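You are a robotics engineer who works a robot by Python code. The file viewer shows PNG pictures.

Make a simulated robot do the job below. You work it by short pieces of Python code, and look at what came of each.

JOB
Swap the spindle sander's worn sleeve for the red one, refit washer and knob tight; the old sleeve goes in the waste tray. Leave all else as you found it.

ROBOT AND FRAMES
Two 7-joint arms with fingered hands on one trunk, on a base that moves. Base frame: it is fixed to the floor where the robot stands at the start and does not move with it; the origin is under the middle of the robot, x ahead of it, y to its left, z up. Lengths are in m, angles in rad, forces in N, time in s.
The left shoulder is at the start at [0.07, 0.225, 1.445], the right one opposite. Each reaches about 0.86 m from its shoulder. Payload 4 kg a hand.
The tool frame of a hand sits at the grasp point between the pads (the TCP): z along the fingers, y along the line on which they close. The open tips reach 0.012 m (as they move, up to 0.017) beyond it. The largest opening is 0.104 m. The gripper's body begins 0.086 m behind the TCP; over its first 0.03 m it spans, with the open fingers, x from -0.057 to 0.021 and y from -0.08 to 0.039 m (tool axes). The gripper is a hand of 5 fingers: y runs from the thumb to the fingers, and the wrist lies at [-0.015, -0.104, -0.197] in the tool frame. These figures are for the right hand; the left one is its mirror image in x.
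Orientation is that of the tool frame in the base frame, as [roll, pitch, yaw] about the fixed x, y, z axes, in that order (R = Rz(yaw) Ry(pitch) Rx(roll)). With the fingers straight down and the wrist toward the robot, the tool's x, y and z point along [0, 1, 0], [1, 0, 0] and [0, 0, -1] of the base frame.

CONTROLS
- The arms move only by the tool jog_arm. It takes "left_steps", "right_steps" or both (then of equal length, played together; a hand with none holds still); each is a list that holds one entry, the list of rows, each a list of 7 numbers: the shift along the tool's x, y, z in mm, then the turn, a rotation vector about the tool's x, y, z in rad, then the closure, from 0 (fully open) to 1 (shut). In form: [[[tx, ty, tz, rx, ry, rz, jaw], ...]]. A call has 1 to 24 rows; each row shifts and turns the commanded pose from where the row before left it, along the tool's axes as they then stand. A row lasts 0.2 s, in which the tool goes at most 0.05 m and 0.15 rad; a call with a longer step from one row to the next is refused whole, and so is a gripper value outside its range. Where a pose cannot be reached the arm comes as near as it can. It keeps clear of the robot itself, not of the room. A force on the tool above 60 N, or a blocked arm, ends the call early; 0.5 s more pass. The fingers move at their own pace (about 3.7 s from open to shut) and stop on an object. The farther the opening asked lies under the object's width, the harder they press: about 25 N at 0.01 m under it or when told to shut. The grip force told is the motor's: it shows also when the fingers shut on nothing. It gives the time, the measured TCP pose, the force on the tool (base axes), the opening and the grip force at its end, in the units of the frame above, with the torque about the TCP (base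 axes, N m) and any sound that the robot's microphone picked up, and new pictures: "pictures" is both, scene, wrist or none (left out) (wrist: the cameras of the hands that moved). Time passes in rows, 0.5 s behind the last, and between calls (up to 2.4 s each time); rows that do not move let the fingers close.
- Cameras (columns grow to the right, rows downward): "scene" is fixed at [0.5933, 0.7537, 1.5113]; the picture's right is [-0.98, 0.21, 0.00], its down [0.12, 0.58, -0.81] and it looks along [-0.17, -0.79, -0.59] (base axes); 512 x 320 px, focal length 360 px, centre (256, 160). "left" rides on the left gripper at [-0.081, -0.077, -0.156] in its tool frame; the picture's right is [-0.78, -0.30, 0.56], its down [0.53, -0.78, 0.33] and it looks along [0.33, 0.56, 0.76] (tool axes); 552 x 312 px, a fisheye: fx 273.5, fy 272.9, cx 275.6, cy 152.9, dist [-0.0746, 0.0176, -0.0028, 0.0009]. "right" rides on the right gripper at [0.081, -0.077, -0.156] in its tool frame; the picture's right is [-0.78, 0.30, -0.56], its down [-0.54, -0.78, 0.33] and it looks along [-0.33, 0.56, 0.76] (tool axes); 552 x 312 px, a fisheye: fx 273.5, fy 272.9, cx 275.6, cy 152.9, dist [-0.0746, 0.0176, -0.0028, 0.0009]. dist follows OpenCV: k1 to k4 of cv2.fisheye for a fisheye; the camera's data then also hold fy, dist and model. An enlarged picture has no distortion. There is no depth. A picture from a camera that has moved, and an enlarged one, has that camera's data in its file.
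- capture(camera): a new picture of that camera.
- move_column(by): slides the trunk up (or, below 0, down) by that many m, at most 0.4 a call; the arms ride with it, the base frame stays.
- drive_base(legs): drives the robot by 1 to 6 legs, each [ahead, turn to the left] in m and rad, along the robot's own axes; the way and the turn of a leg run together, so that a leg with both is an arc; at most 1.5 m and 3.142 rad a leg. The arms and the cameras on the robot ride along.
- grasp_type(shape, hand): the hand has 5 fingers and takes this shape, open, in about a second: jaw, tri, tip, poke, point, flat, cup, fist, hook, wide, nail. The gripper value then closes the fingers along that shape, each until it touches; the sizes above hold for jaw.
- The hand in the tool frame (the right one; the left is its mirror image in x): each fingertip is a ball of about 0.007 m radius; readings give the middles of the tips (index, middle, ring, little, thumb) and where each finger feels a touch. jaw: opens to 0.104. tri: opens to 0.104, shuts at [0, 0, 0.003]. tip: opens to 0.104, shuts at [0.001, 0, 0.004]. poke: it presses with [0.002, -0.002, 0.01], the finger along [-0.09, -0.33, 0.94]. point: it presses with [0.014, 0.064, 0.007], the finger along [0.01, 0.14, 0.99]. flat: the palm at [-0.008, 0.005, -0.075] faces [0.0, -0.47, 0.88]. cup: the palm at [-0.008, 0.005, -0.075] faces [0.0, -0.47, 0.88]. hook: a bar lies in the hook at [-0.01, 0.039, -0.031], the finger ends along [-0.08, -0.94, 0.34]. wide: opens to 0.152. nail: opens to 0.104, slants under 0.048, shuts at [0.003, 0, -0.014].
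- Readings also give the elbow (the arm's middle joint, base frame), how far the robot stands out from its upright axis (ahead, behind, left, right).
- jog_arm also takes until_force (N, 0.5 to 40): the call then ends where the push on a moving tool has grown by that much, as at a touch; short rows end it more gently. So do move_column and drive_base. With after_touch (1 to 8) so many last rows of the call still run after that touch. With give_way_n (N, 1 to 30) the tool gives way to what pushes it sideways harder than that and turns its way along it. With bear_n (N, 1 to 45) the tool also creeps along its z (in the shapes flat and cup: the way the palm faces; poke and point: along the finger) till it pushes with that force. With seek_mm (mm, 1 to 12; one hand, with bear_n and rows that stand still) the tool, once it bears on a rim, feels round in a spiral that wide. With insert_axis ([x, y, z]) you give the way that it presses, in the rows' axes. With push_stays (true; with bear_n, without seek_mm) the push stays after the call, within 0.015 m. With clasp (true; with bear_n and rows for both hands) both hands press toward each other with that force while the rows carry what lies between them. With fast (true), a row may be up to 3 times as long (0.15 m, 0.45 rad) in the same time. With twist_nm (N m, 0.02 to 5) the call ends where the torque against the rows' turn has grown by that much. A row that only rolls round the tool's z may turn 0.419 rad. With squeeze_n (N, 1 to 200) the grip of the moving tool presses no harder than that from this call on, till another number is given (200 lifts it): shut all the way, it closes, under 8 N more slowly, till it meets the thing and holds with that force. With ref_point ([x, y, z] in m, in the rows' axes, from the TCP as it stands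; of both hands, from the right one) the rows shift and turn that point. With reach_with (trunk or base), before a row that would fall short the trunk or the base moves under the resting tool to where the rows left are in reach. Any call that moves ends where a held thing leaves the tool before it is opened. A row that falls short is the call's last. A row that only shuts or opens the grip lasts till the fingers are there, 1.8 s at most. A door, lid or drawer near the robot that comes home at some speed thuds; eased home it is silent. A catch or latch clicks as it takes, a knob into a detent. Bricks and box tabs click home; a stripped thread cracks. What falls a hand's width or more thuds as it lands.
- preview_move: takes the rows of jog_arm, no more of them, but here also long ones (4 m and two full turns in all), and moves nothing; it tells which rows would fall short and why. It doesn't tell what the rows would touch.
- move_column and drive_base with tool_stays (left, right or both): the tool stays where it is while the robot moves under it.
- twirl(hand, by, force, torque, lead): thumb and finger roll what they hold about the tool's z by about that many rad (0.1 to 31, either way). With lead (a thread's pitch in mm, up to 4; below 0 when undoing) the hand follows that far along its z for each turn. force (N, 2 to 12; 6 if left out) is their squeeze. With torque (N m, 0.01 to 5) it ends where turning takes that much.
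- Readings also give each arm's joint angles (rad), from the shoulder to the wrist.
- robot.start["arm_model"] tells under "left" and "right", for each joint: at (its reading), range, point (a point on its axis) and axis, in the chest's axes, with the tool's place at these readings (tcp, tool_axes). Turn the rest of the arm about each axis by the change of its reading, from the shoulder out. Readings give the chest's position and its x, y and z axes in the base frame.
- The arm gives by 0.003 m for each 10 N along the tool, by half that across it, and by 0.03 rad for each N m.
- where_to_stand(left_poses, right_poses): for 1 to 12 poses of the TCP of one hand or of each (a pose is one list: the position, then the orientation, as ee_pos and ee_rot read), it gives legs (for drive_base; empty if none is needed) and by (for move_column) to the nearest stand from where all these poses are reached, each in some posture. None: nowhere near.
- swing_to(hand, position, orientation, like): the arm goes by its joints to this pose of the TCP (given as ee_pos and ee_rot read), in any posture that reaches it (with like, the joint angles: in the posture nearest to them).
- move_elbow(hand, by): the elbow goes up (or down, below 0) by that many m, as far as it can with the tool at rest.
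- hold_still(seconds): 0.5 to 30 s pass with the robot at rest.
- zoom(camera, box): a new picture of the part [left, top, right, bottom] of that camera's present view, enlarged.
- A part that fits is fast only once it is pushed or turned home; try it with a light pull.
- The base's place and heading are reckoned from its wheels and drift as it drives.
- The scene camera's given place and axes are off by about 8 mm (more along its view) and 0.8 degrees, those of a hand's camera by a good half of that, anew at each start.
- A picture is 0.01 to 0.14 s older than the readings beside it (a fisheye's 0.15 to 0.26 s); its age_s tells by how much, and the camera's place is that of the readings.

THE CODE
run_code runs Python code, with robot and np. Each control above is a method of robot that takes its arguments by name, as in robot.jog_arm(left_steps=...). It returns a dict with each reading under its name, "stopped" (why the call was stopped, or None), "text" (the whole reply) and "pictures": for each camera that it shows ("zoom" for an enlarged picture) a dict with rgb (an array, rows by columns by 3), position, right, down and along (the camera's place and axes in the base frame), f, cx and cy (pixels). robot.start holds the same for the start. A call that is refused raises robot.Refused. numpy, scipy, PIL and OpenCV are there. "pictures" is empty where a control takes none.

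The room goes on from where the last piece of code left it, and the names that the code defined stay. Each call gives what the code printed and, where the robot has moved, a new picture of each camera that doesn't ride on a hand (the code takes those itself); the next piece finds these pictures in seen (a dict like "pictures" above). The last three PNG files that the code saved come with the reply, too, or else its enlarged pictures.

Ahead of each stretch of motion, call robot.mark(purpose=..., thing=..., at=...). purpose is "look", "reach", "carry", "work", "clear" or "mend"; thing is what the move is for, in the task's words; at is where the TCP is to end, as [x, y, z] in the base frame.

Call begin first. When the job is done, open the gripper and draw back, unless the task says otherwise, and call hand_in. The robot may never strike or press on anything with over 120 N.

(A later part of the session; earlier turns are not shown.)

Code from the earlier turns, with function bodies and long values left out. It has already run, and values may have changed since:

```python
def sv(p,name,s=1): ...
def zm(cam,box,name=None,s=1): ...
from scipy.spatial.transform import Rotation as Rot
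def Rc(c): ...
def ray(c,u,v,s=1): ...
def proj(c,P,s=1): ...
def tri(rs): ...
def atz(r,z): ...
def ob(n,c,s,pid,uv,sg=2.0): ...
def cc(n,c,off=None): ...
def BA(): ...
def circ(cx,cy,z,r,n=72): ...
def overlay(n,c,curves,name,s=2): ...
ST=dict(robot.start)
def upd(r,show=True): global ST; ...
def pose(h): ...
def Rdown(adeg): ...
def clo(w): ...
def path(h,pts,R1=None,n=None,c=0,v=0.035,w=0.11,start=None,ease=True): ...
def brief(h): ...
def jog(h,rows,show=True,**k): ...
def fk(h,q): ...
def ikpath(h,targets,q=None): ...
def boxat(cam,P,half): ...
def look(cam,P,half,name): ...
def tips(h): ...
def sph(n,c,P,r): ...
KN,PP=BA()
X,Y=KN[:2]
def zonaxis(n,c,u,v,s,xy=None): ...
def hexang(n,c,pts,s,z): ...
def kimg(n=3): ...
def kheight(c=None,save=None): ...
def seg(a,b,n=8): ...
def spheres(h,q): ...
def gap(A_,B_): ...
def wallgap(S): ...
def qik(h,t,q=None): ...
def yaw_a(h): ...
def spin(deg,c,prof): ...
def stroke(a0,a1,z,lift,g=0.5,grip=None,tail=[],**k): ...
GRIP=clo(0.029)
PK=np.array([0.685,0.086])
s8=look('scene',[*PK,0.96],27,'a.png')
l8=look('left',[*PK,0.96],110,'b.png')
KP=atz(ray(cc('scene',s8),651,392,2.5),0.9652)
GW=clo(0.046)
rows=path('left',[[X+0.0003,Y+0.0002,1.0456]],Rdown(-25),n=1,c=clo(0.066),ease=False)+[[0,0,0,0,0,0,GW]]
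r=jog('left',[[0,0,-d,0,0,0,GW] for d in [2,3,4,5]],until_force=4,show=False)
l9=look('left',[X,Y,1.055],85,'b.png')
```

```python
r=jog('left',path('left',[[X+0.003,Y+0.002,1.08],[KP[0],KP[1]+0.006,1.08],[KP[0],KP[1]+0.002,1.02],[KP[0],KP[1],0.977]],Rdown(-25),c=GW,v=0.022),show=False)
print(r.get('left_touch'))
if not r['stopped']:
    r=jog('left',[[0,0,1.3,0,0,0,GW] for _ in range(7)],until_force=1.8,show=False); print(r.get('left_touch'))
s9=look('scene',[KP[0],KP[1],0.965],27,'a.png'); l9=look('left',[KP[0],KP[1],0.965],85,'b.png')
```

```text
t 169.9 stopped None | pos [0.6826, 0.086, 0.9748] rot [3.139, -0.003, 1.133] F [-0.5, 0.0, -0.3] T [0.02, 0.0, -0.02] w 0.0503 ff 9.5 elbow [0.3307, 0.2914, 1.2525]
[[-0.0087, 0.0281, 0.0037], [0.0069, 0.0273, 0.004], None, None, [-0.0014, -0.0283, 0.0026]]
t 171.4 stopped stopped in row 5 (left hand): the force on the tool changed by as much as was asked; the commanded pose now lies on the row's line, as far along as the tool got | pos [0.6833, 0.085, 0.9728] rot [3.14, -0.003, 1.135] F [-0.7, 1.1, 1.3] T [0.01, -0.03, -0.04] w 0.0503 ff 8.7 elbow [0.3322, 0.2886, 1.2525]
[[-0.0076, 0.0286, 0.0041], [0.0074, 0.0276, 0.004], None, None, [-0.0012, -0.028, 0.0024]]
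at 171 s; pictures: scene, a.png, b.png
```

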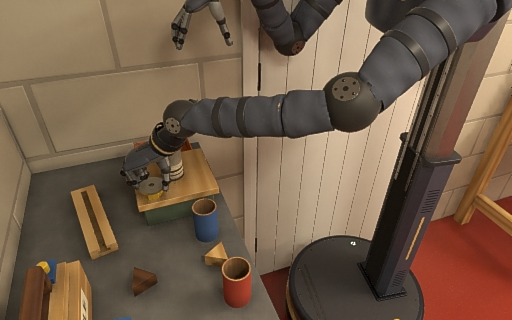

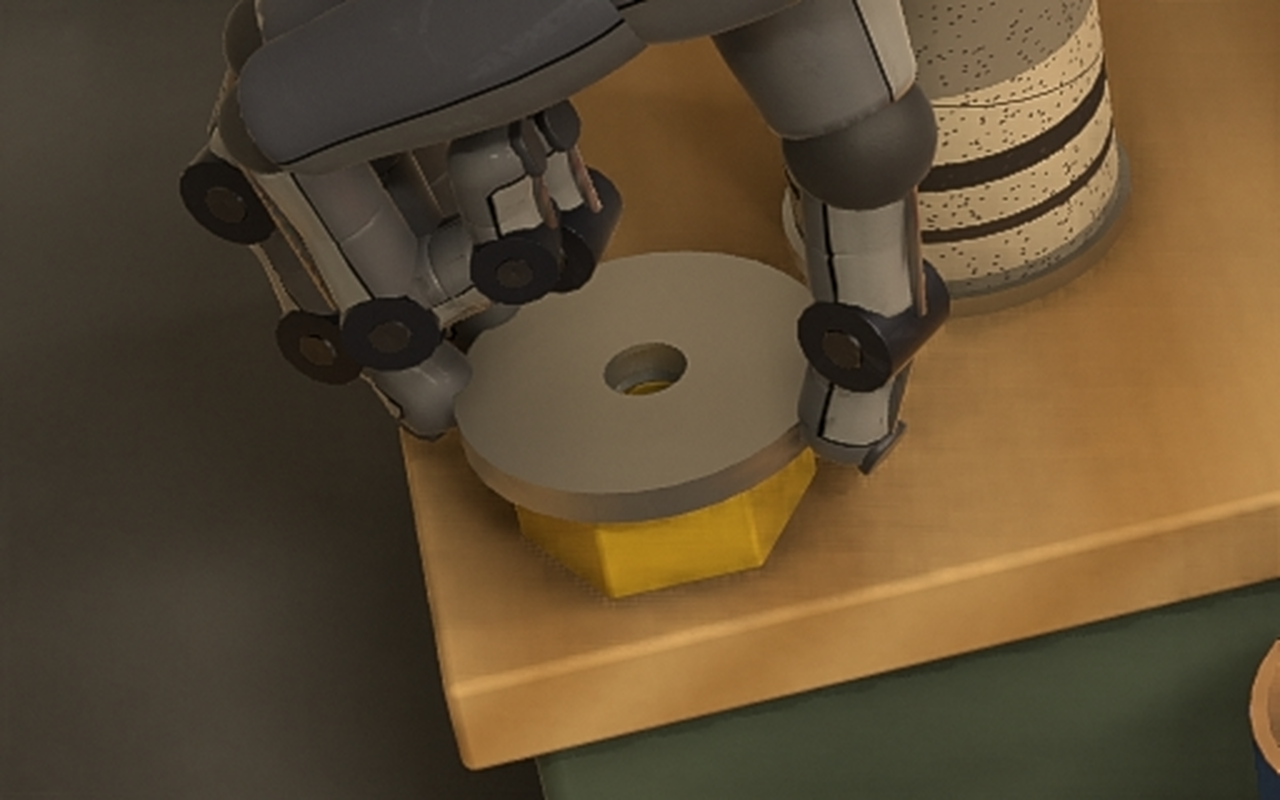

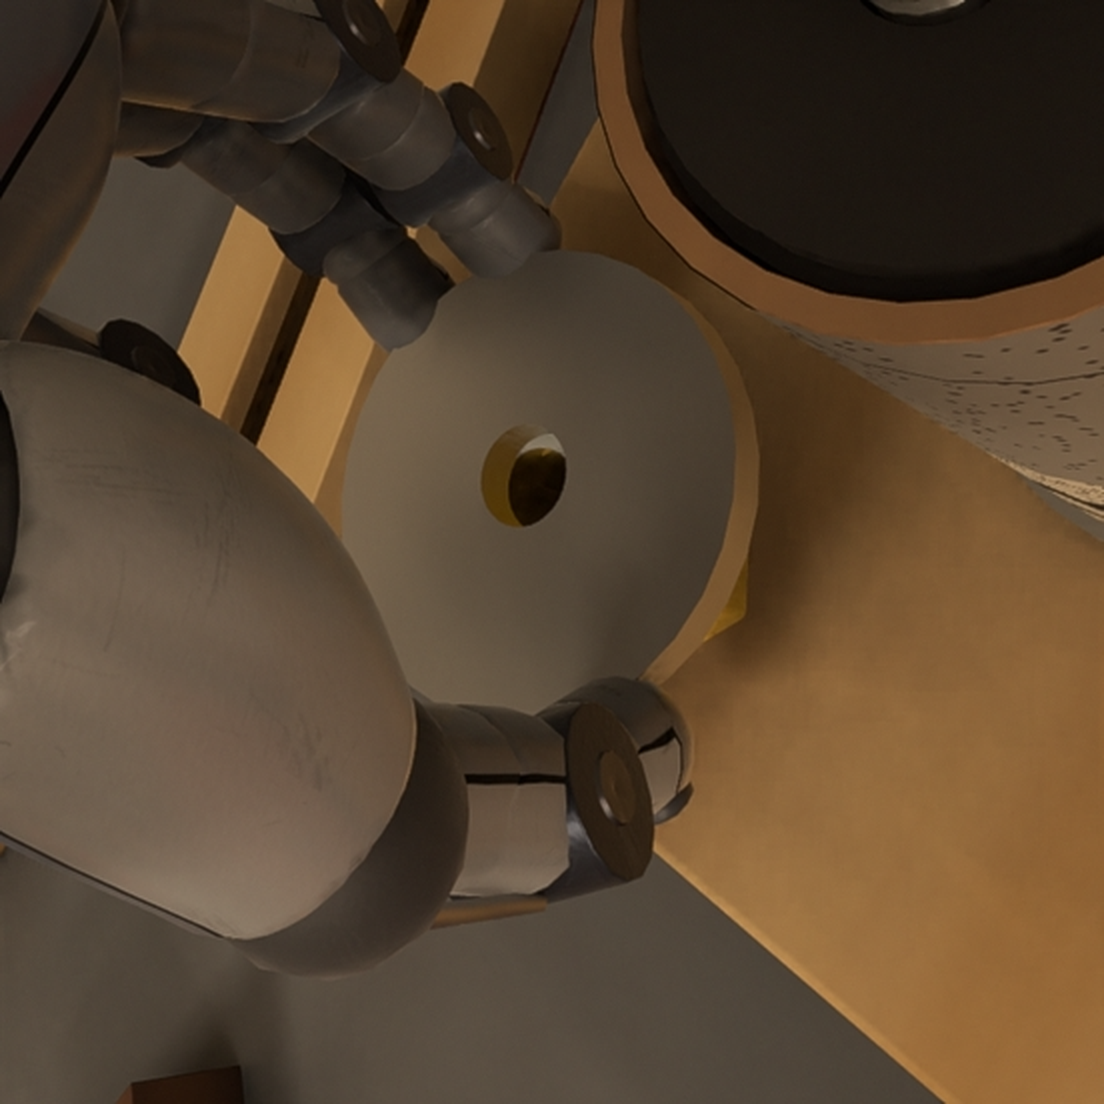

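```python
WP=pose('left')[0].copy()
RS=PP[('R',0)].copy()
robot.mark(purpose='clear',thing='washer',at=[0.68,0.09,1.02])
r=jog('left',[[0,0,0,0,0,0,clo(0.074)]],show=False)
robot.mark(purpose='reach',thing='red sleeve',at=[RS[0],RS[1],0.975])
r=jog('left',path('left',[[0.683,0.087,1.025],[0.60,0.22,1.05],[RS[0],RS[1],1.025],[RS[0],RS[1],0.975]],Rdown(-15),c=clo(0.078)),show=False)
def Rt(a,t): return Rdown(a)@Rot.from_euler('y',t,degrees=True).as_matrix()
def wall(P): P=np.atleast_2d(P); return (P[:,1]-(-0.2485+0.15*(P[:,0]-0.603)))*0.989
TP=np.array([0.655,-0.149])
for a,t in [(-10,0),(-20,0),(0,-12),(-10,-12),(-15,-10)]:
    R=Rt(a,t); print(a,t,'z',R[:,2]); q=None
    for P in [[X,Y,1.08],[X,Y,1.022],[X,Y,1.14],[TP[0],TP[1],1.10],[TP[0],TP[1],0.936],[TP[0],TP[1],1.0]]:
        q=qik('right',[(P,R)],q); p,RR,pts=fk('right',q); hc=p+np.array([[-0.058,0.058,-0.03],[-0.058,0.05,-0.09],[-0.02,0.07,-0.03]])@RR.T
        print('  ',q.round(2),'elbow',pts[3].round(3),'wall: elbow %.3f wrist %.3f hand %.3f'%(wall(pts[3])[0],wall(pts[5])[0],wall(hc).min()),'err %.4f'%np.linalg.norm(p-P))
s9=look('scene',[X+0.02,Y+0.03,1.0],40,'a.png'); l11=look('left',RS-[0,0,0.01],85,'b.png'); r9=look('right',[X,Y,1.035],25,'c.png')
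```

```text
t 172.9 stopped None | pos [0.6834, 0.0851, 0.9726] rot [3.14, -0.003, 1.135] F [-0.2, 1.2, 0.1] T [-0.02, -0.04, 0.0] w 0.0754 ff 0.1 elbow [0.3322, 0.2886, 1.2525]
t 176.4 stopped None | pos [0.5282, 0.3413, 0.9737] rot [3.141, 0.004, 1.306] F [-0.1, 0.0, 0.9] T [0.01, 0.03, 0.01] w 0.079 ff 0.1 elbow [0.1695, 0.5006, 1.292]
-10 0 z [ 0.  0. -1.]
   [ 0.68 -0.2  -0.57  1.2  -0.23 -1.41  0.78] elbow [ 0.285 -0.15   1.205] wall: elbow 0.145 wrist 0.282 hand 0.190 err 0.0000
   [ 0.65 -0.2  -0.59  1.07 -0.26 -1.26  0.84] elbow [ 0.276 -0.15   1.197] wall: elbow 0.146 wrist 0.282 hand 0.190 err 0.0000
   [ 0.75 -0.21 -0.55  1.29 -0.21 -1.55  0.73] elbow [ 0.3   -0.146  1.22 ] wall: elbow 0.147 wrist 0.282 hand 0.190 err 0.0000
   [ 0.63  0.1  -0.37  1.44 -0.01 -1.43  0.52] elbow [ 0.278 -0.251  1.188] wall: elbow 0.046 wrist 0.110 hand 0.017 err 0.0000
   [ 0.54  0.06 -0.42  1.03 -0.1  -0.96  0.62] elbow [ 0.255 -0.238  1.17 ] wall: elbow 0.062 wrist 0.110 hand 0.017 err 0.0000
   [ 0.55  0.09 -0.4   1.23 -0.06 -1.16  0.57] elbow [ 0.257 -0.247  1.172] wall: elbow 0.053 wrist 0.110 hand 0.017 err 0.0000
-20 0 z [ 0.  0. -1.]
   [ 0.71 -0.24 -0.57  1.13 -0.32 -1.47  0.95] elbow [ 0.288 -0.136  1.212] wall: elbow 0.158 wrist 0.300 hand 0.184 err 0.0000
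   [ 0.67 -0.24 -0.59  1.   -0.35 -1.32  1.02] elbow [ 0.28  -0.136  1.205] wall: elbow 0.159 wrist 0.300 hand 0.184 err 0.0000
   [ 0.77 -0.26 -0.55  1.22 -0.31 -1.61  0.89] elbow [ 0.302 -0.132  1.228] wall: elbow 0.160 wrist 0.300 hand 0.184 err 0.0000
   [ 0.64  0.06 -0.39  1.41 -0.13 -1.49  0.68] elbow [ 0.282 -0.238  1.19 ] wall: elbow 0.058 wrist 0.127 hand 0.012 err 0.0000
   [ 0.56  0.03 -0.43  0.99 -0.22 -1.03  0.84] elbow [ 0.26  -0.227  1.173] wall: elbow 0.072 wrist 0.127 hand 0.012 err 0.0000
   [ 0.56  0.05 -0.42  1.2  -0.17 -1.22  0.77] elbow [ 0.261 -0.235  1.174] wall: elbow 0.064 wrist 0.127 hand 0.012 err 0.0000
0 -12 z [ 0.     -0.2079 -0.9781]
   [ 0.75 -0.2  -0.68  1.12 -0.23 -1.43  0.62] elbow [ 0.299 -0.148  1.218] wall: elbow 0.144 wrist 0.304 hand 0.204 err 0.0000
   [ 0.71 -0.2  -0.7   0.98 -0.25 -1.28  0.69] elbow [ 0.29  -0.146  1.21 ] wall: elbow 0.148 wrist 0.304 hand 0.204 err 0.0000
   [ 0.81 -0.21 -0.65  1.21 -0.2  -1.57  0.56] elbow [ 0.313 -0.146  1.234] wall: elbow 0.145 wrist 0.304 hand 0.204 err 0.0000
   [ 0.68  0.13 -0.5   1.41 -0.03 -1.45  0.37] elbow [ 0.289 -0.258  1.198] wall: elbow 0.038 wrist 0.132 hand 0.032 err 0.0000
   [ 0.59  0.07 -0.56  0.99 -0.14 -0.99  0.51] elbow [ 0.266 -0.239  1.178] wall: elbow 0.059 wrist 0.132 hand 0.032 err 0.0000
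   [ 0.6   0.11 -0.53  1.2  -0.09 -1.18  0.45] elbow [ 0.268 -0.251  1.18 ] wall: elbow 0.047 wrist 0.132 hand 0.032 err 0.0000
-10 -12 z [-0.0361 -0.2048 -0.9781]
   [ 0.78 -0.25 -0.67  1.03 -0.3  -1.49  0.78] elbow [ 0.303 -0.131  1.229] wall: elbow 0.160 wrist 0.321 hand 0.197 err 0.0000
   [ 0.75 -0.26 -0.69  0.88 -0.33 -1.34  0.86] elbow [ 0.296 -0.128  1.223] wall: elbow 0.165 wrist 0.321 hand 0.197 err 0.0000
   [ 0.84 -0.26 -0.64  1.13 -0.28 -1.63  0.71] elbow [ 0.316 -0.13   1.244] wall: elbow 0.160 wrist 0.321 hand 0.197 err 0.0000
   [ 0.7   0.08 -0.51  1.36 -0.13 -1.51  0.53] elbow [ 0.295 -0.242  1.202] wall: elbow 0.052 wrist 0.149 hand 0.024 err 0.0000
   [ 0.62  0.03 -0.57  0.93 -0.24 -1.06  0.71] elbow [ 0.275 -0.225  1.184] wall: elbow 0.072 wrist 0.149 hand 0.024 err 0.0000
   [ 0.62  0.06 -0.54  1.15 -0.19 -1.26  0.63] elbow [ 0.276 -0.237  1.185] wall: elbow 0.060 wrist 0.149 hand 0.024 err 0.0000
-15 -10 z [-0.0449 -0.1677 -0.9848]
   [ 0.78 -0.27 -0.65  1.01 -0.33 -1.51  0.86] elbow [ 0.303 -0.126  1.231] wall: elbow 0.165 wrist 0.322 hand 0.192 err 0.0000
   [ 0.76 -0.28 -0.67  0.86 -0.35 -1.36  0.94] elbow [ 0.296 -0.123  1.226] wall: elbow 0.169 wrist 0.322 hand 0.192 err 0.0000
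   [ 0.84 -0.28 -0.62  1.11 -0.31 -1.65  0.79] elbow [ 0.315 -0.125  1.246] wall: elbow 0.165 wrist 0.322 hand 0.192 err 0.0000
   [ 0.7   0.06 -0.49  1.35 -0.16 -1.54  0.6 ] elbow [ 0.295 -0.237  1.202] wall: elbow 0.057 wrist 0.150 hand 0.020 err 0.0000
   [ 0.62  0.02 -0.54  0.91 -0.26 -1.09  0.79] elbow [ 0.276 -0.22   1.185] wall: elbow 0.076 wrist 0.150 hand 0.020 err 0.0000
   [ 0.62  0.05 -0.52  1.13 -0.21 -1.28  0.71] elbow [ 0.277 -0.231  1.186] wall: elbow 0.065 wrist 0.150 hand 0.020 err 0.0000
at 176 s; pictures: scene, a.png, b.png, c.png
```

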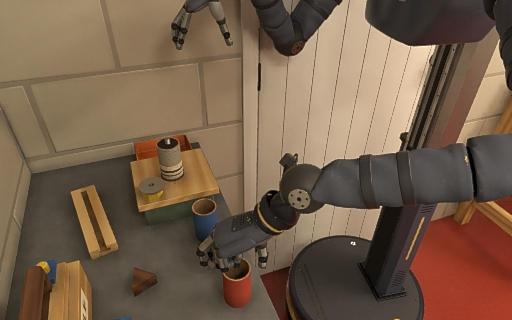

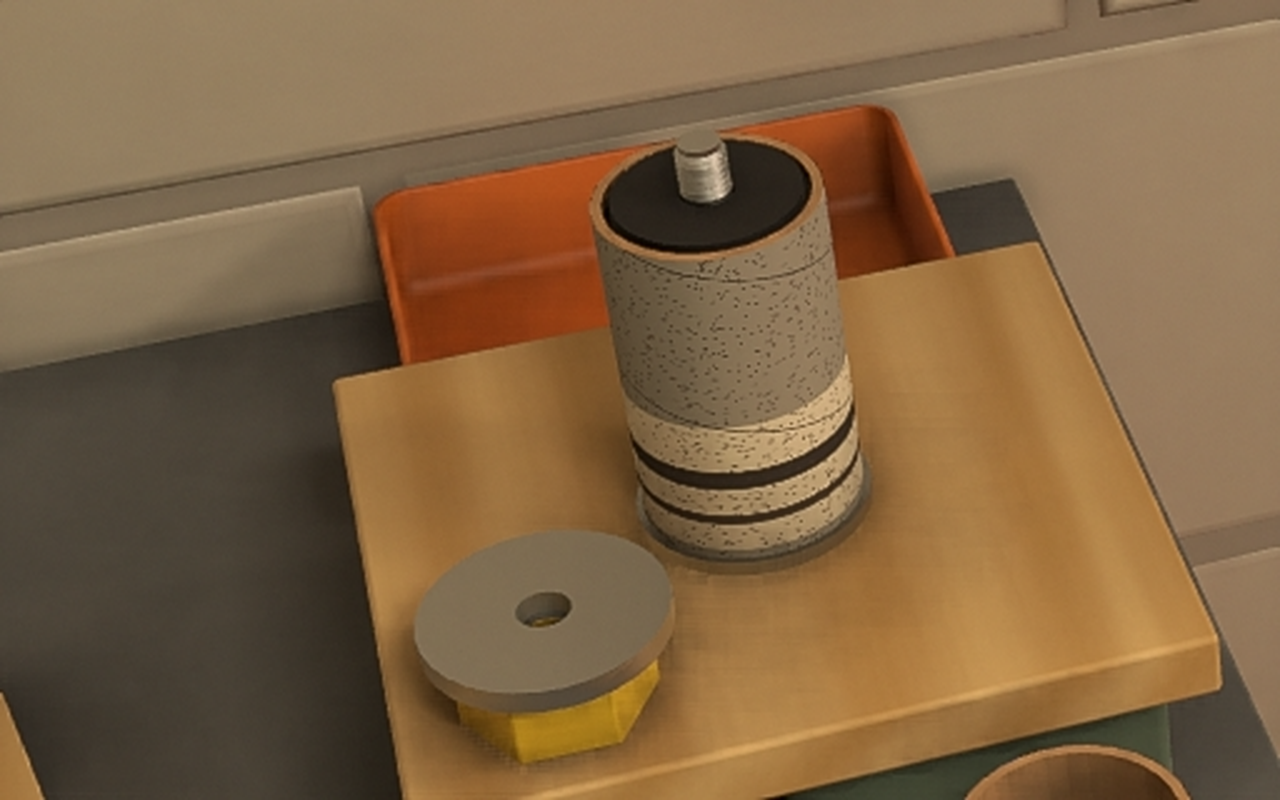

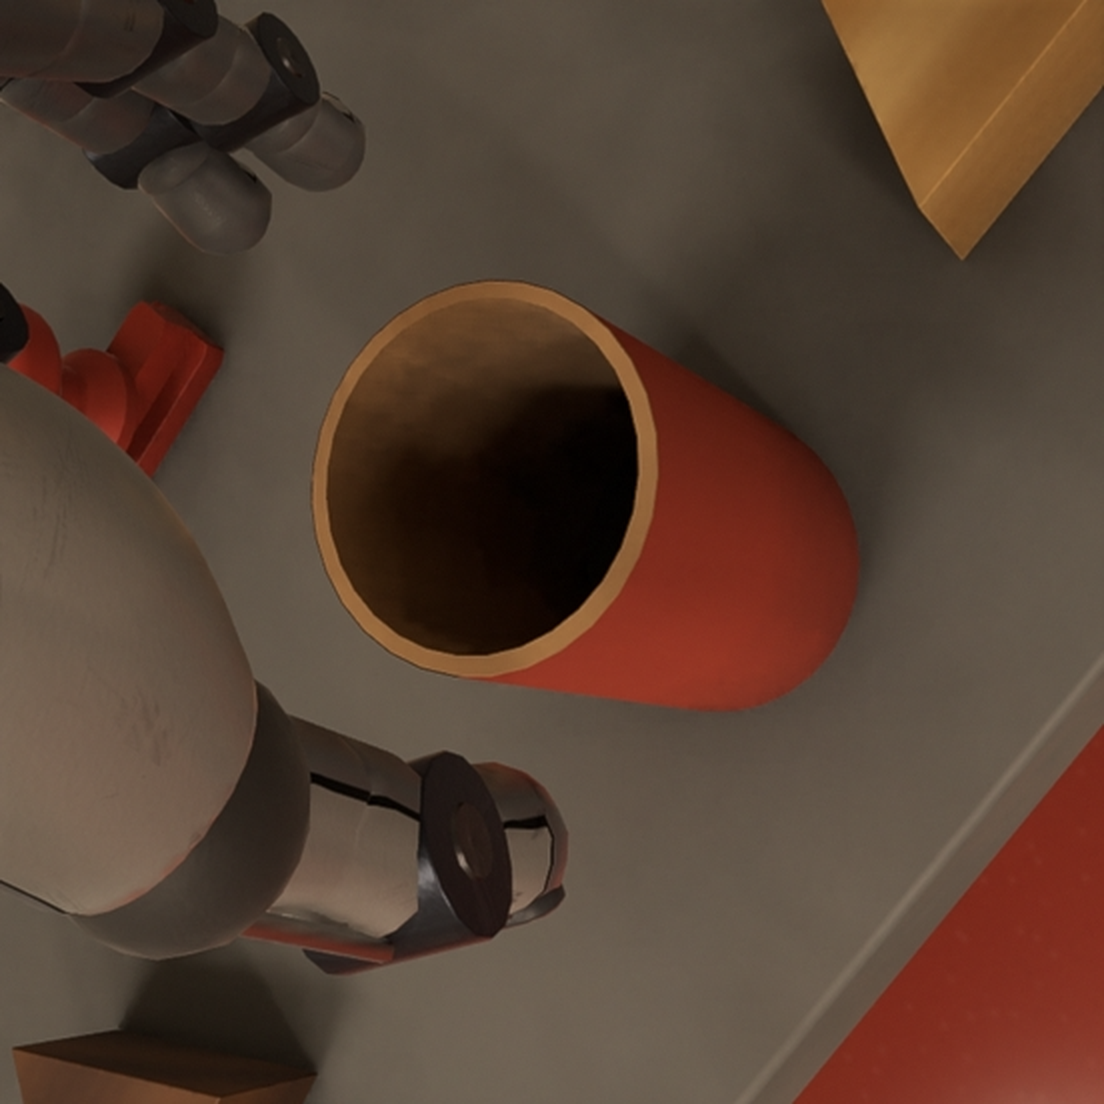

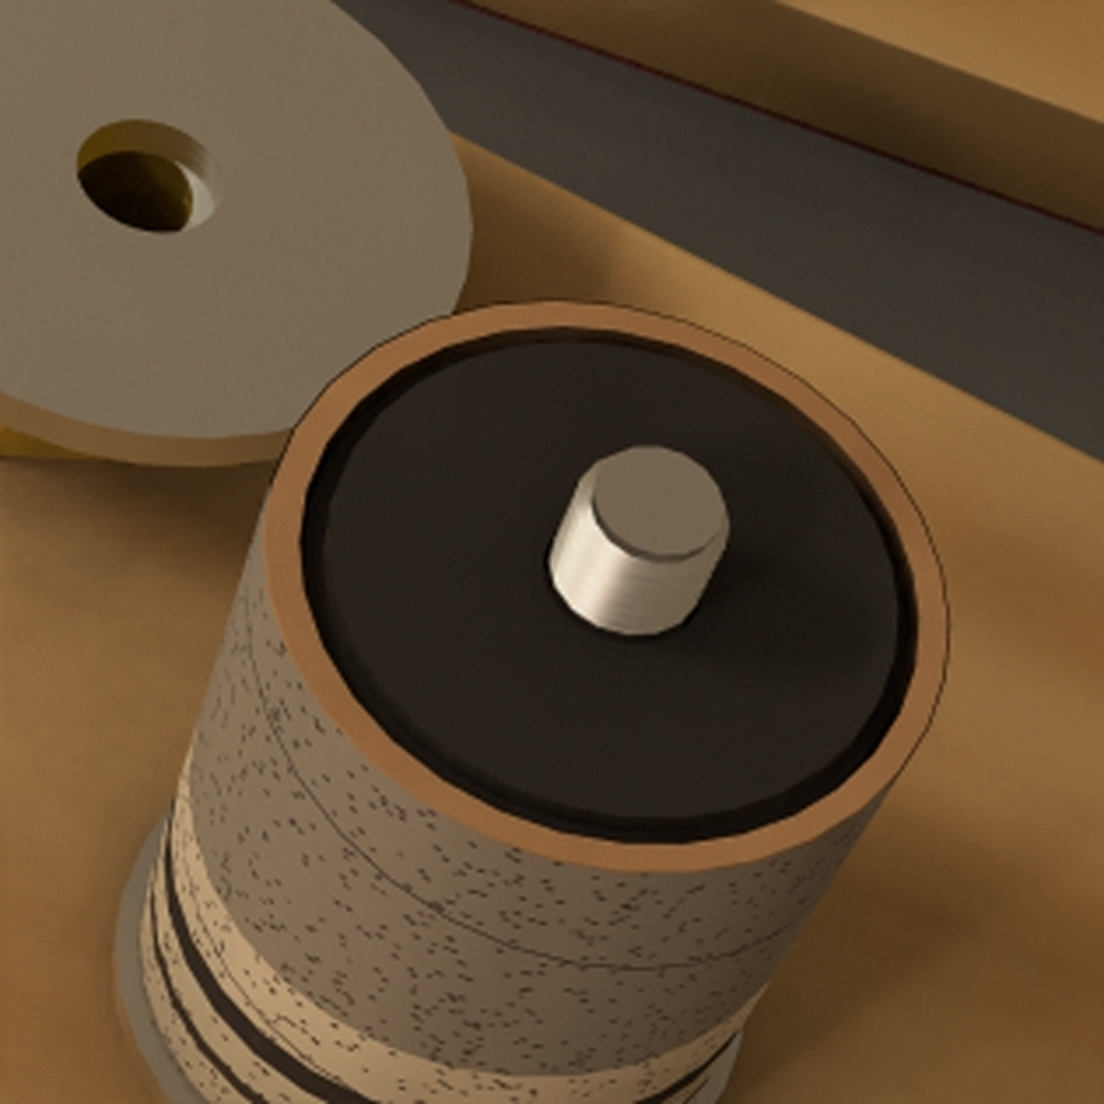

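```python
RR_=Rt(-15,-10)
robot.mark(purpose='reach',thing='worn sleeve',at=[X,Y,1.022])
upd(robot.grasp_type(shape='tri',hand='right'),False)
r=jog('right',path('right',[[X-0.01,Y,1.14],[X,Y,1.068]],RR_,c=clo(0.078),v=0.028))
s10=look('scene',[X,Y,1.055],30,'a.png'); r10=look('right',[X,Y,1.04],85,'b.png')
tp=tips('right')
overlay('scene',s10,[sph('scene',s10,tp[i],0.007) for i in (0,1,4)]+[circ(X,Y,1.0393,0.027)],'a.png',2.5)
overlay('right',r10,[sph('right',r10,tp[i],0.007) for i in (0,1,4)]+[circ(X,Y,1.0393,0.027),circ(X,Y,1.053,0.005,24)],'b.png',2)
```

```text
t: 179.4
left_ee_pos: [0.5294, 0.3415, 0.9749]
left_ee_rot: [3.141, 0.004, 1.306]
left_wrist_force: [0.1, 0.7, 0.0]
left_ft_torque: [-0.04, -0.02, 0.02]
left_gripper_width: 0.079
left_finger_force: 0.0
left_shape: tri
left_fingertips: [[-0.0092, 0.0462, 0.0036], [0.0091, 0.0458, 0.0033], [0.0247, -0.0071, -0.0559], [0.0373, -0.0088, -0.0618], [-0.0007, -0.0472, 0.0028]]
left_joint angles: [0.517, 1.038, -1.0, 1.578, 0.838, -0.579, 0.377]
left_elbow: [0.1707, 0.5033, 1.2931]
right_ee_pos: [0.5435, -0.0678, 1.2112]
right_ee_rot: [-3.133, 0.027, 1.532]
right_wrist_force: [0.2, 0.4, -0.4]
right_ft_torque: [-0.04, 0.02, 0.0]
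right_gripper_width: 0.0769
right_finger_force: 0.1
right_shape: tri
right_fingertips: [[0.0096, 0.0463, 0.0039], [-0.0086, 0.0465, 0.0037], [-0.0247, -0.0067, -0.0547], [-0.0354, -0.0079, -0.062], [0.0003, -0.0472, 0.0034]]
right_joint angles: [0.646, 0.045, -0.538, 1.915, 0.009, -1.922, 0.553]
right_elbow: [0.2799, -0.2297, 1.1911]
right joints allow a turn about the tool's z of: [0.175, -3.84]
the right forearm leant on something, up to 47 N
trunk travel left (down, up): [-0.94, 0.0]
robot x, y, heading: [0.0013, -0.0026, -0.003]
stands out: [0.616, 0.27, 0.576, 0.308]
chest position: [0.0006, 0.0007, 1.446]
chest axes: [[1.0, -0.0012, -0.0005], [0.0012, 1.0, -0.0007], [0.0005, 0.0007, 1.0]]
stops so far: 1
stopped in row 5 (right hand): the arm was blocked; the commanded pose is now the measured one
at 179 s; pictures: scene, a.png, b.png
```

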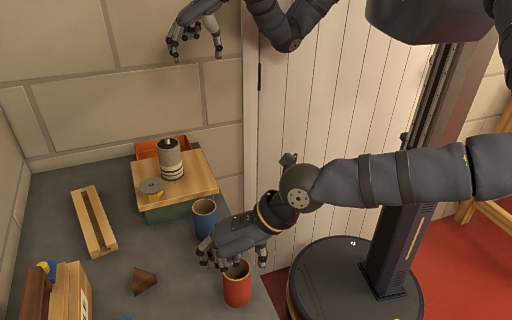

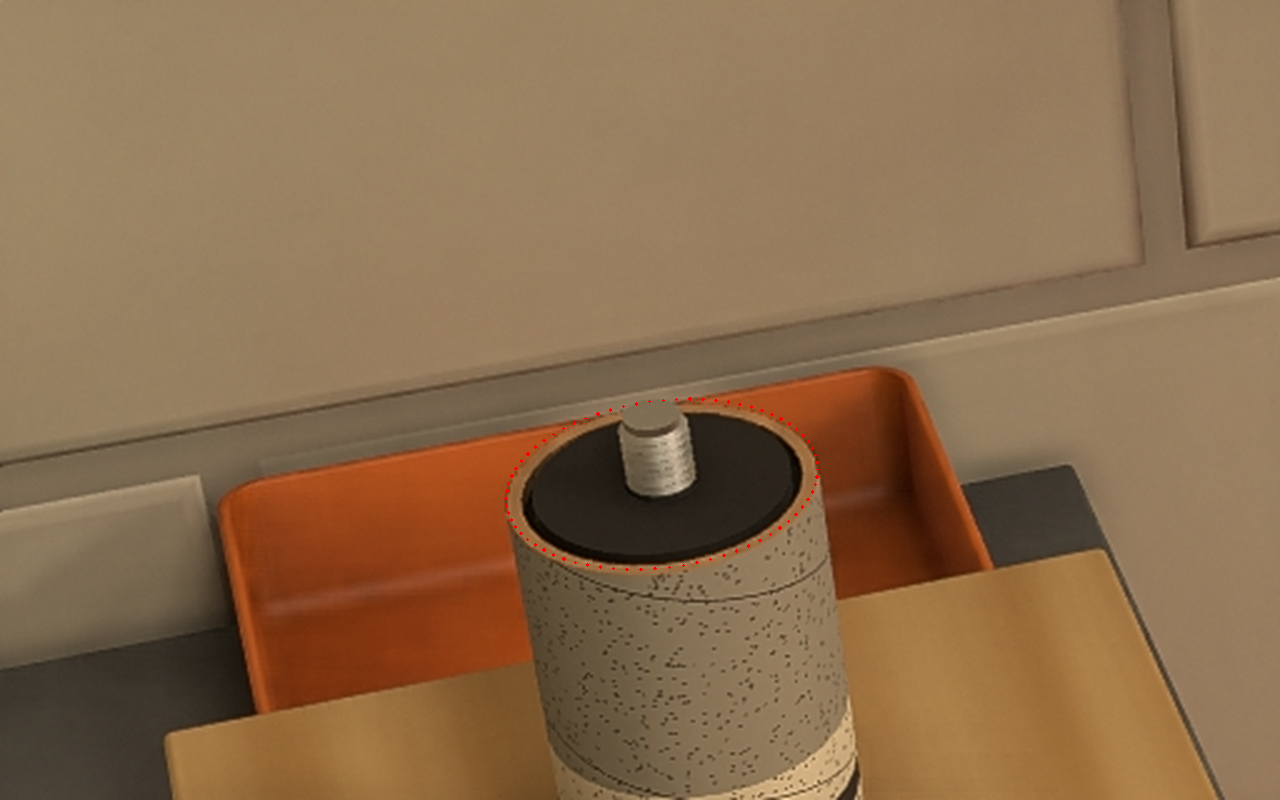

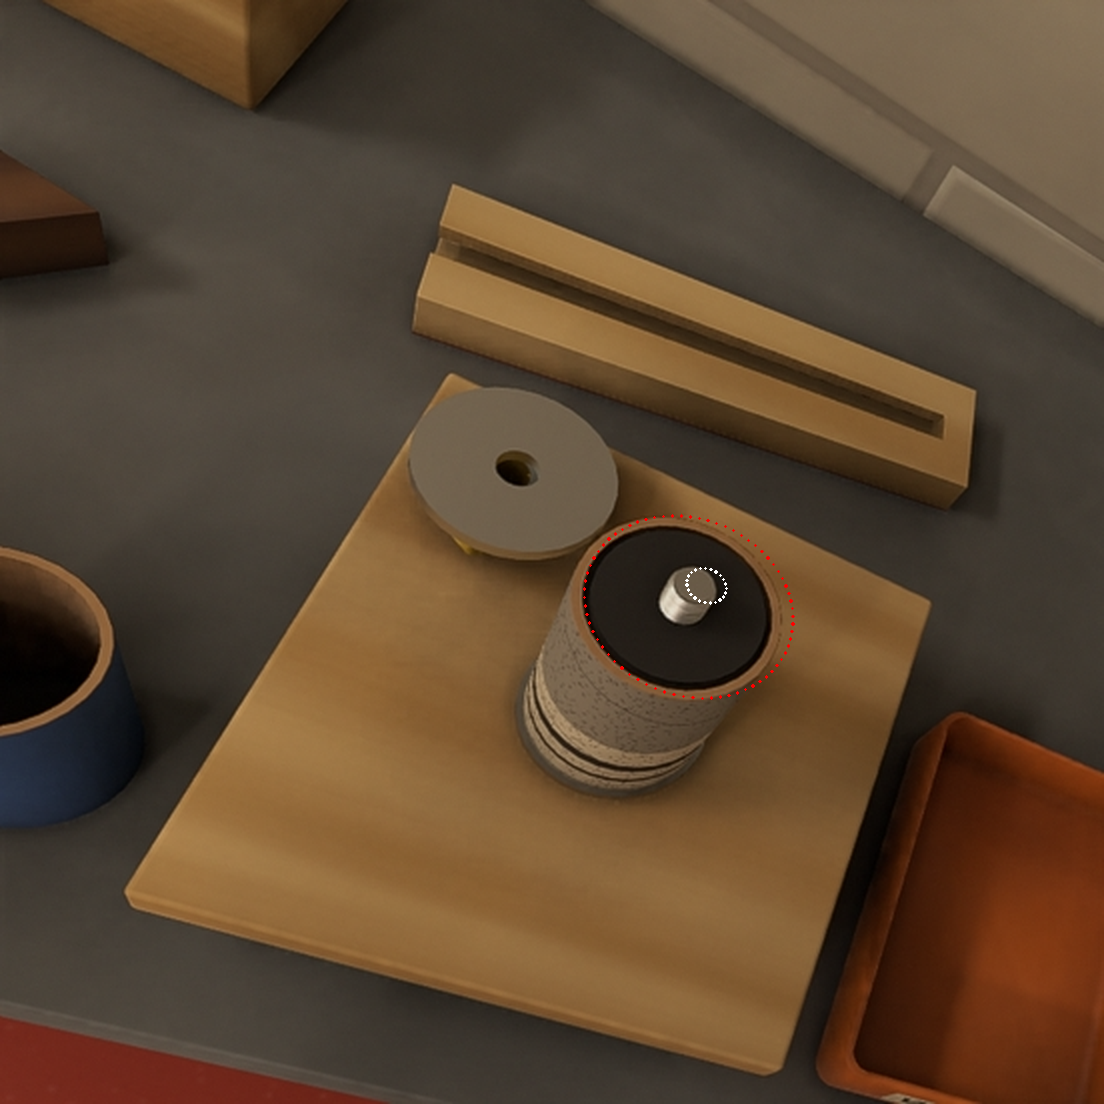

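```python
e1=zm('scene',[225,0,345,75],'a.png',2.5)
tp=tips('left'); s11=look('scene',[RS[0],RS[1],0.96],38,'b.png')
overlay('scene',s11,[sph('scene',s11,tp[i],0.0072) for i in (0,1,4)]+[circ(*RS,0.027)],'b.png',2.5)
l12=look('left',RS-[0,0,0.01],85,'c.png')
overlay('left',l12,[circ(*RS,0.027),circ(RS[0],RS[1],RS[2]-0.09,0.027)],'c.png',2)
print('before',atz(ray(cc('left',l11),484,478,2),RS[2]), proj(cc('left',l11),circ(*RS,0.027),2).min(0),proj(cc('left',l11),circ(*RS,0.027),2).max(0))
print('right cam stud',atz(ray(cc('right',r10),696,585,2),1.053),'before',atz(ray(cc('right',r9),661,501,2),1.053))
```

```text
before [0.5253 0.3375 0.9497] [316.9071 277.2843] [661.1835 671.0976]
right cam stud [0.6352 0.0247 1.053 ] before [0.6363 0.0213 1.053 ]
at 179 s; pictures: a.png, b.png, c.png
```

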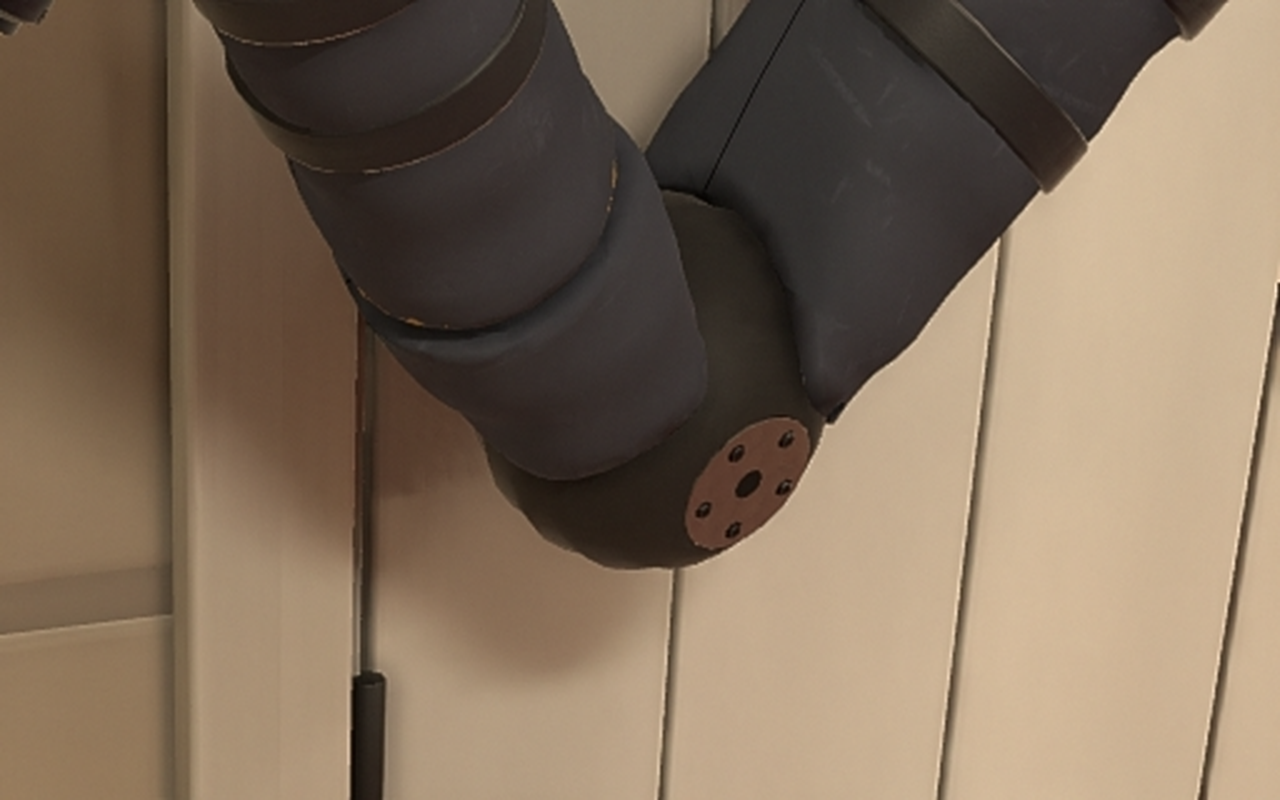

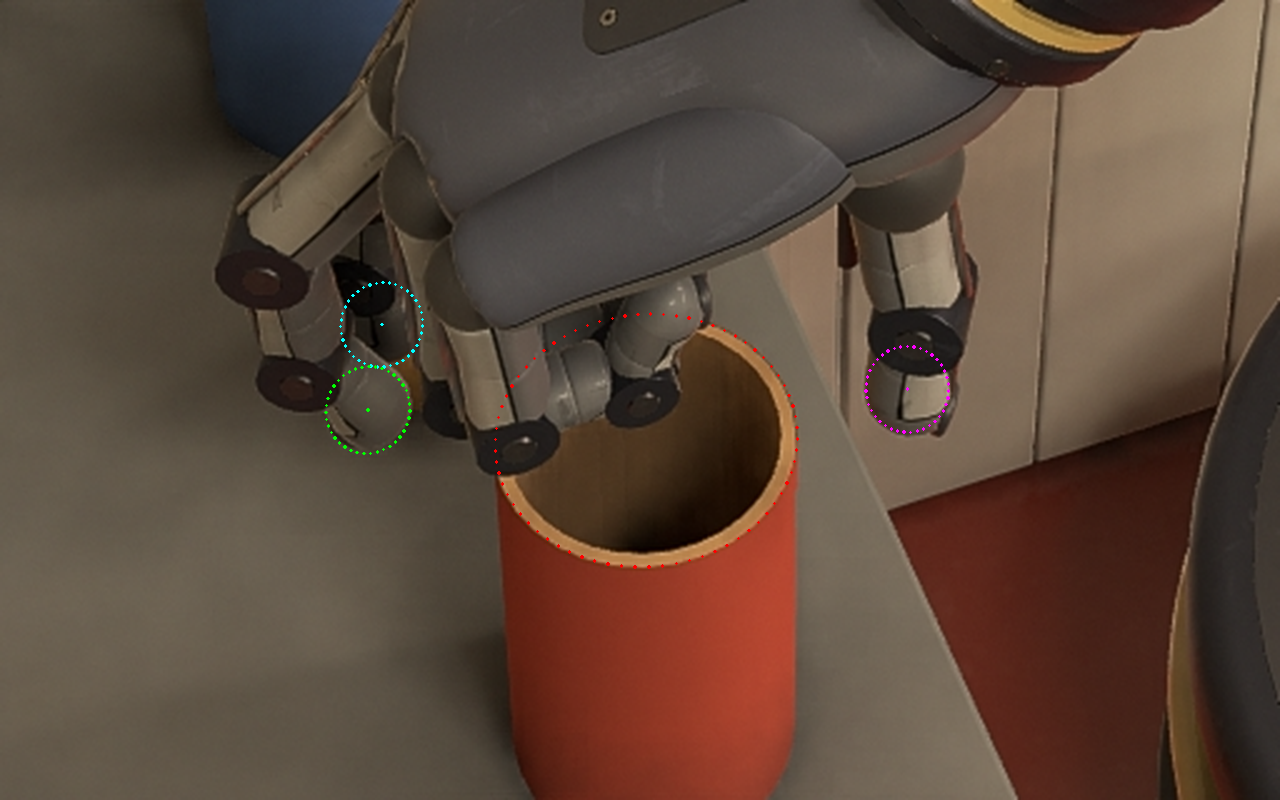

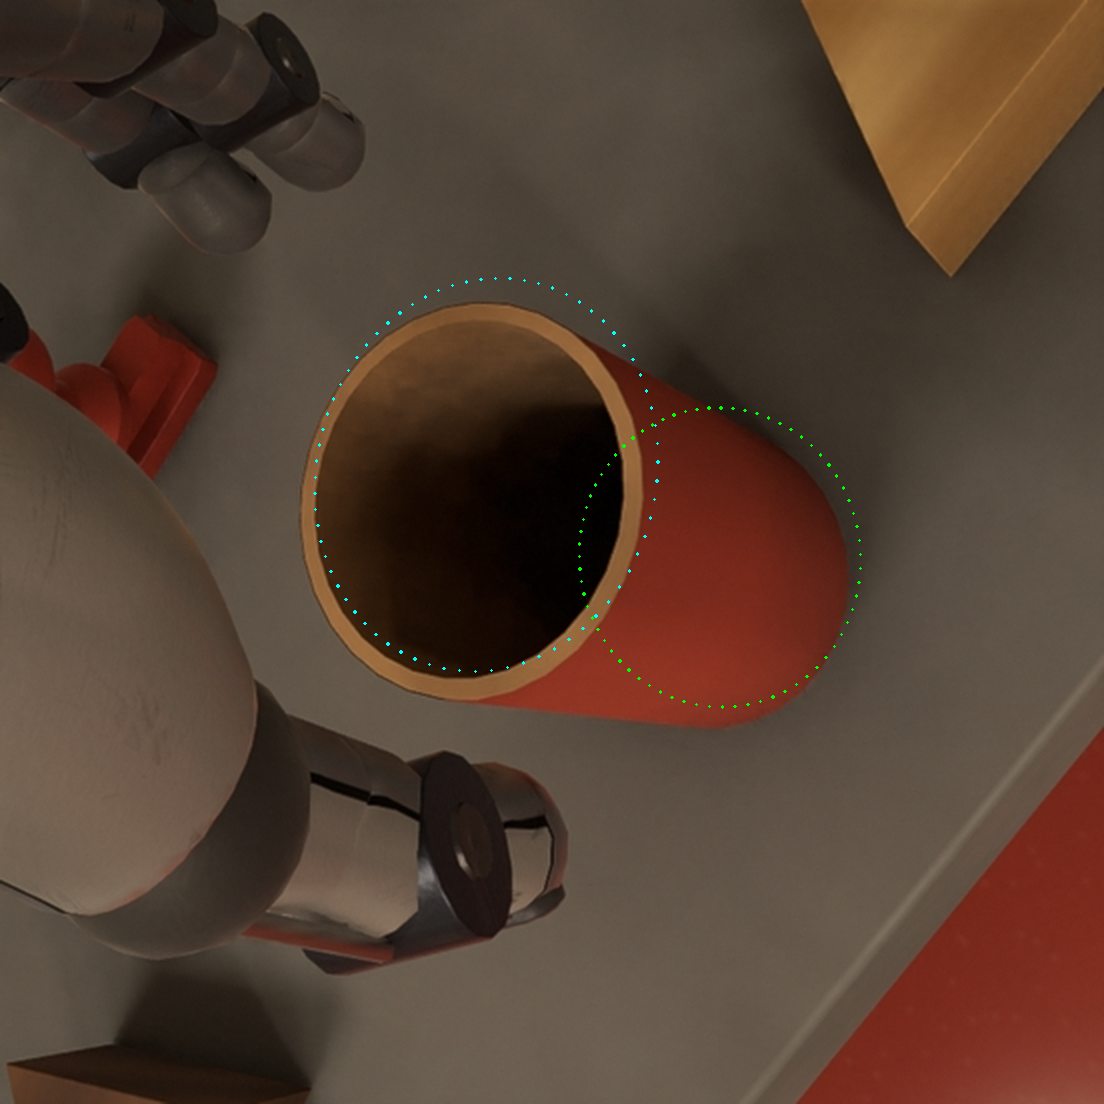

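```python
q0=np.array(ST['right_joint angles'])
# left arm postures, chest-relative (trunk 0.13 lower is the same as targets 0.13 higher)
LS=[];q=None
for P,a in [([X,Y,1.08],-35),([X,Y,1.022],-35),([X,Y,1.14],-35),([0.645,-0.155,1.12],-38),([0.645,-0.155,0.935+0.15],-38),([X,Y,1.065+0.15],-80),([X,Y,1.065+0.15],0),([X,Y,1.065+0.15],40)]:
    q=ikpath('left',[(P,Rdown(a))],q); LS.append(spheres('left',q))
def benchgap(S,dz=0):
    d=-( (S[:,0]-0.559)*0.989+(S[:,1]+0.24)*0.148); h=S[:,2]-dz-0.86
    g1=np.hypot(np.maximum(d,0),np.maximum(h,0))-S[:,3]; g2=np.hypot(np.maximum(d+0.02,0),np.maximum(h-0.09,0))-S[:,3]
    return min(g1.min(),g2.min())
for q1 in [[0.2,-0.08,-0.25,1.2,0,-1.0,0.4],[0.1,-0.08,-0.25,1.4,0,-1.0,0.4],[0.1,-0.1,-0.2,1.6,0,-1.3,0.4],[0.15,-0.1,-0.25,1.6,0,-1.4,0.45],[0.05,-0.1,-0.25,1.75,0,-1.3,0.45],[0.1,-0.1,-0.3,1.8,0,-1.5,0.5]]:
    q1=np.array(q1); p,R,pts=fk('right',q1); SS=[spheres('right',q0+(q1-q0)*s) for s in np.linspace(0,1,9)]
    print(q1,'tcp',p.round(3),'elbow',pts[3].round(3),'wrist',pts[5].round(3))
    print('   wall',[round(float((wall(S[:,:3])-S[:,3]).min()),3) for S in SS],'bench',round(min(benchgap(S) for S in SS),3),round(benchgap(SS[-1],0.15),3),'left',[round(float(gap(SS[-1],L)),3) for L in LS])
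```

```text
[0.6366 0.0224 1.08  ] q [ 0.97  0.32 -1.12  1.3   0.81 -0.99  0.26] elbow [0.338 0.313 1.273] wrist [0.56  0.095 1.277] err 0.002
[0.6366 0.0224 1.022 ] q [ 0.91  0.28 -1.14  1.18  0.78 -0.86  0.22] elbow [0.329 0.3   1.254] wrist [0.56  0.095 1.219] err 0.0
[0.6366 0.0224 1.14  ] q [ 1.05  0.34 -1.08  1.39  0.85 -1.12  0.29] elbow [0.35  0.32  1.296] wrist [0.56  0.095 1.337] err 0.0
[ 0.645 -0.155  1.12 ] q [ 1.14 -0.16 -1.16  0.84  0.77 -0.98  0.29] elbow [0.367 0.154 1.317] wrist [ 0.572 -0.079  1.317] err 0.002
[ 0.645 -0.155  1.085] q [ 1.1  -0.18 -1.18  0.76  0.76 -0.9   0.26] elbow [0.359 0.147 1.306] wrist [ 0.572 -0.079  1.282] err 0.0
[0.6366 0.0224 1.215 ] q [ 1.21  0.25 -0.94  1.06  1.43 -1.36 -0.76] elbow [0.378 0.291 1.344] wrist [0.633 0.128 1.412] err 0.001
[0.6366 0.0224 1.215 ] q [ 1.11  0.22 -1.01  1.48  0.5  -1.57  0.93] elbow [0.367 0.281 1.311] wrist [0.532 0.037 1.412] err 0.001
[0.6366 0.0224 1.215 ] q [ 1.15  0.   -1.01  1.25  0.27 -1.92  1.47] elbow [0.376 0.21  1.321] wrist [ 0.547 -0.033  1.412] err 0.001
[ 0.2  -0.08 -0.25  1.2   0.   -1.    0.4 ] tcp [ 0.5   -0.066  0.848] elbow [ 0.154 -0.194  1.128] wrist [ 0.447 -0.114  1.06 ]
   wall [0.011, 0.018, 0.025, 0.031, 0.038, 0.045, 0.048, 0.05, 0.052] bench -0.02 -0.024 left [0.093, 0.091, 0.119, 0.098, 0.083, 0.2, 0.156, 0.161]
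[ 0.1  -0.08 -0.25  1.4   0.   -1.    0.4 ] tcp [ 0.493 -0.055  0.881] elbow [ 0.122 -0.194  1.121] wrist [ 0.42  -0.114  1.084]
   wall [0.011, 0.018, 0.026, 0.033, 0.04, 0.046, 0.049, 0.051, 0.054] bench -0.02 -0.02 left [0.11, 0.08, 0.122, 0.106, 0.087, 0.198, 0.146, 0.153]
[ 0.1 -0.1 -0.2  1.6  0.  -1.3  0.4] tcp [ 0.48  -0.069  0.938] elbow [ 0.122 -0.188  1.122] wrist [ 0.426 -0.126  1.147]
   wall [0.011, 0.019, 0.027, 0.035, 0.043, 0.048, 0.05, 0.053, 0.056] bench -0.01 -0.02 left [0.075, 0.031, 0.109, 0.076, 0.06, 0.161, 0.105, 0.11]
[ 0.15 -0.1  -0.25  1.6   0.   -1.4   0.45] tcp [ 0.48  -0.055  0.954] elbow [ 0.138 -0.187  1.125] wrist [ 0.436 -0.11   1.166]
   wall [0.011, 0.019, 0.027, 0.035, 0.042, 0.047, 0.05, 0.052, 0.055] bench -0.004 -0.02 left [0.054, 0.011, 0.094, 0.065, 0.052, 0.148, 0.085, 0.094]
[ 0.05 -0.1  -0.25  1.75  0.   -1.3   0.45] tcp [ 0.476 -0.048  0.977] elbow [ 0.106 -0.187  1.12 ] wrist [ 0.402 -0.115  1.177]
   wall [0.011, 0.019, 0.028, 0.036, 0.045, 0.048, 0.051, 0.054, 0.057] bench 0.003 -0.02 left [0.058, 0.034, 0.103, 0.071, 0.057, 0.17, 0.107, 0.116]
[ 0.1 -0.1 -0.3  1.8  0.  -1.5  0.5] tcp [ 0.46  -0.039  1.002] elbow [ 0.122 -0.186  1.122] wrist [ 0.407 -0.101  1.21 ]
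   wall [0.011, 0.019, 0.027, 0.036, 0.044, 0.048, 0.05, 0.053, 0.056] bench 0.028 -0.008 left [0.04, 0.029, 0.078, 0.053, 0.029, 0.157, 0.097, 0.11]
at 179 s; pictures: none, as the robot has not moved
```

```python
for q1 in [[-0.2,-0.05,-0.25,1.75,0,-1.35,0.45],[-0.2,-0.06,-0.25,1.85,0,-1.5,0.45],[-0.15,-0.06,-0.25,1.8,0,-1.55,0.45],[-0.25,-0.05,-0.25,1.95,0,-1.5,0.45]]:
    q1=np.array(q1); p,R,pts=fk('right',q1); SS=[spheres('right',q0+(q1-q0)*s) for s in np.linspace(0,1,9)]
    print(q1,'tcp',p.round(3),'z',R[:,2].round(2),'elbow',pts[3].round(3),'wrist',pts[5].round(3))
    print('   wall',[round(float((wall(S[:,:3])-S[:,3]).min()),3) for S in SS],'bench',round(min(benchgap(S) for S in SS),3),round(benchgap(SS[-1],0.15),3),'left',[round(float(gap(SS[-1],L)),3) for L in LS],'left now',round(min(gap(S,spheres('left',np.array(ST['left_joint angles']))) for S in SS),3))
print(fk('right',q0)[0],ST['right_ee_pos'])
```

```text
[-0.2  -0.05 -0.25  1.75  0.   -1.35  0.45] tcp [ 0.335 -0.075  0.882] z [-0.43  0.25 -0.87] elbow [ 0.024 -0.203  1.12 ] wrist [ 0.324 -0.129  1.099]
   wall [0.011, 0.019, 0.026, 0.034, 0.042, 0.047, 0.05, 0.053, 0.055] bench 0.034 0.11 left [0.182, 0.146, 0.211, 0.197, 0.175, 0.278, 0.22, 0.227] left now 0.234
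[-0.2  -0.06 -0.25  1.85  0.   -1.5   0.45] tcp [ 0.326 -0.076  0.913] z [-0.47  0.25 -0.85] elbow [ 0.024 -0.2    1.12 ] wrist [ 0.326 -0.129  1.13 ]
   wall [0.011, 0.019, 0.027, 0.035, 0.044, 0.048, 0.051, 0.054, 0.056] bench 0.054 0.119 left [0.162, 0.132, 0.203, 0.171, 0.15, 0.266, 0.206, 0.214] left now 0.238
[-0.15 -0.06 -0.25  1.8   0.   -1.55  0.45] tcp [ 0.331 -0.079  0.91 ] z [-0.51  0.23 -0.83] elbow [ 0.04  -0.2    1.118] wrist [ 0.342 -0.128  1.128]
   wall [0.011, 0.019, 0.027, 0.035, 0.043, 0.047, 0.05, 0.053, 0.056] bench 0.05 0.114 left [0.155, 0.121, 0.193, 0.17, 0.148, 0.255, 0.195, 0.203] left now 0.237
[-0.25 -0.05 -0.25  1.95  0.   -1.5   0.45] tcp [ 0.32  -0.079  0.932] z [-0.43  0.27 -0.86] elbow [ 0.007 -0.203  1.122] wrist [ 0.309 -0.135  1.148]
   wall [0.011, 0.019, 0.027, 0.035, 0.044, 0.048, 0.051, 0.053, 0.056] bench 0.066 0.126 left [0.163, 0.139, 0.2, 0.164, 0.144, 0.275, 0.213, 0.217] left now 0.244
[ 0.5427 -0.0669  1.2113] [0.5435, -0.0678, 1.2112]
at 179 s; pictures: none, as the robot has not moved
```

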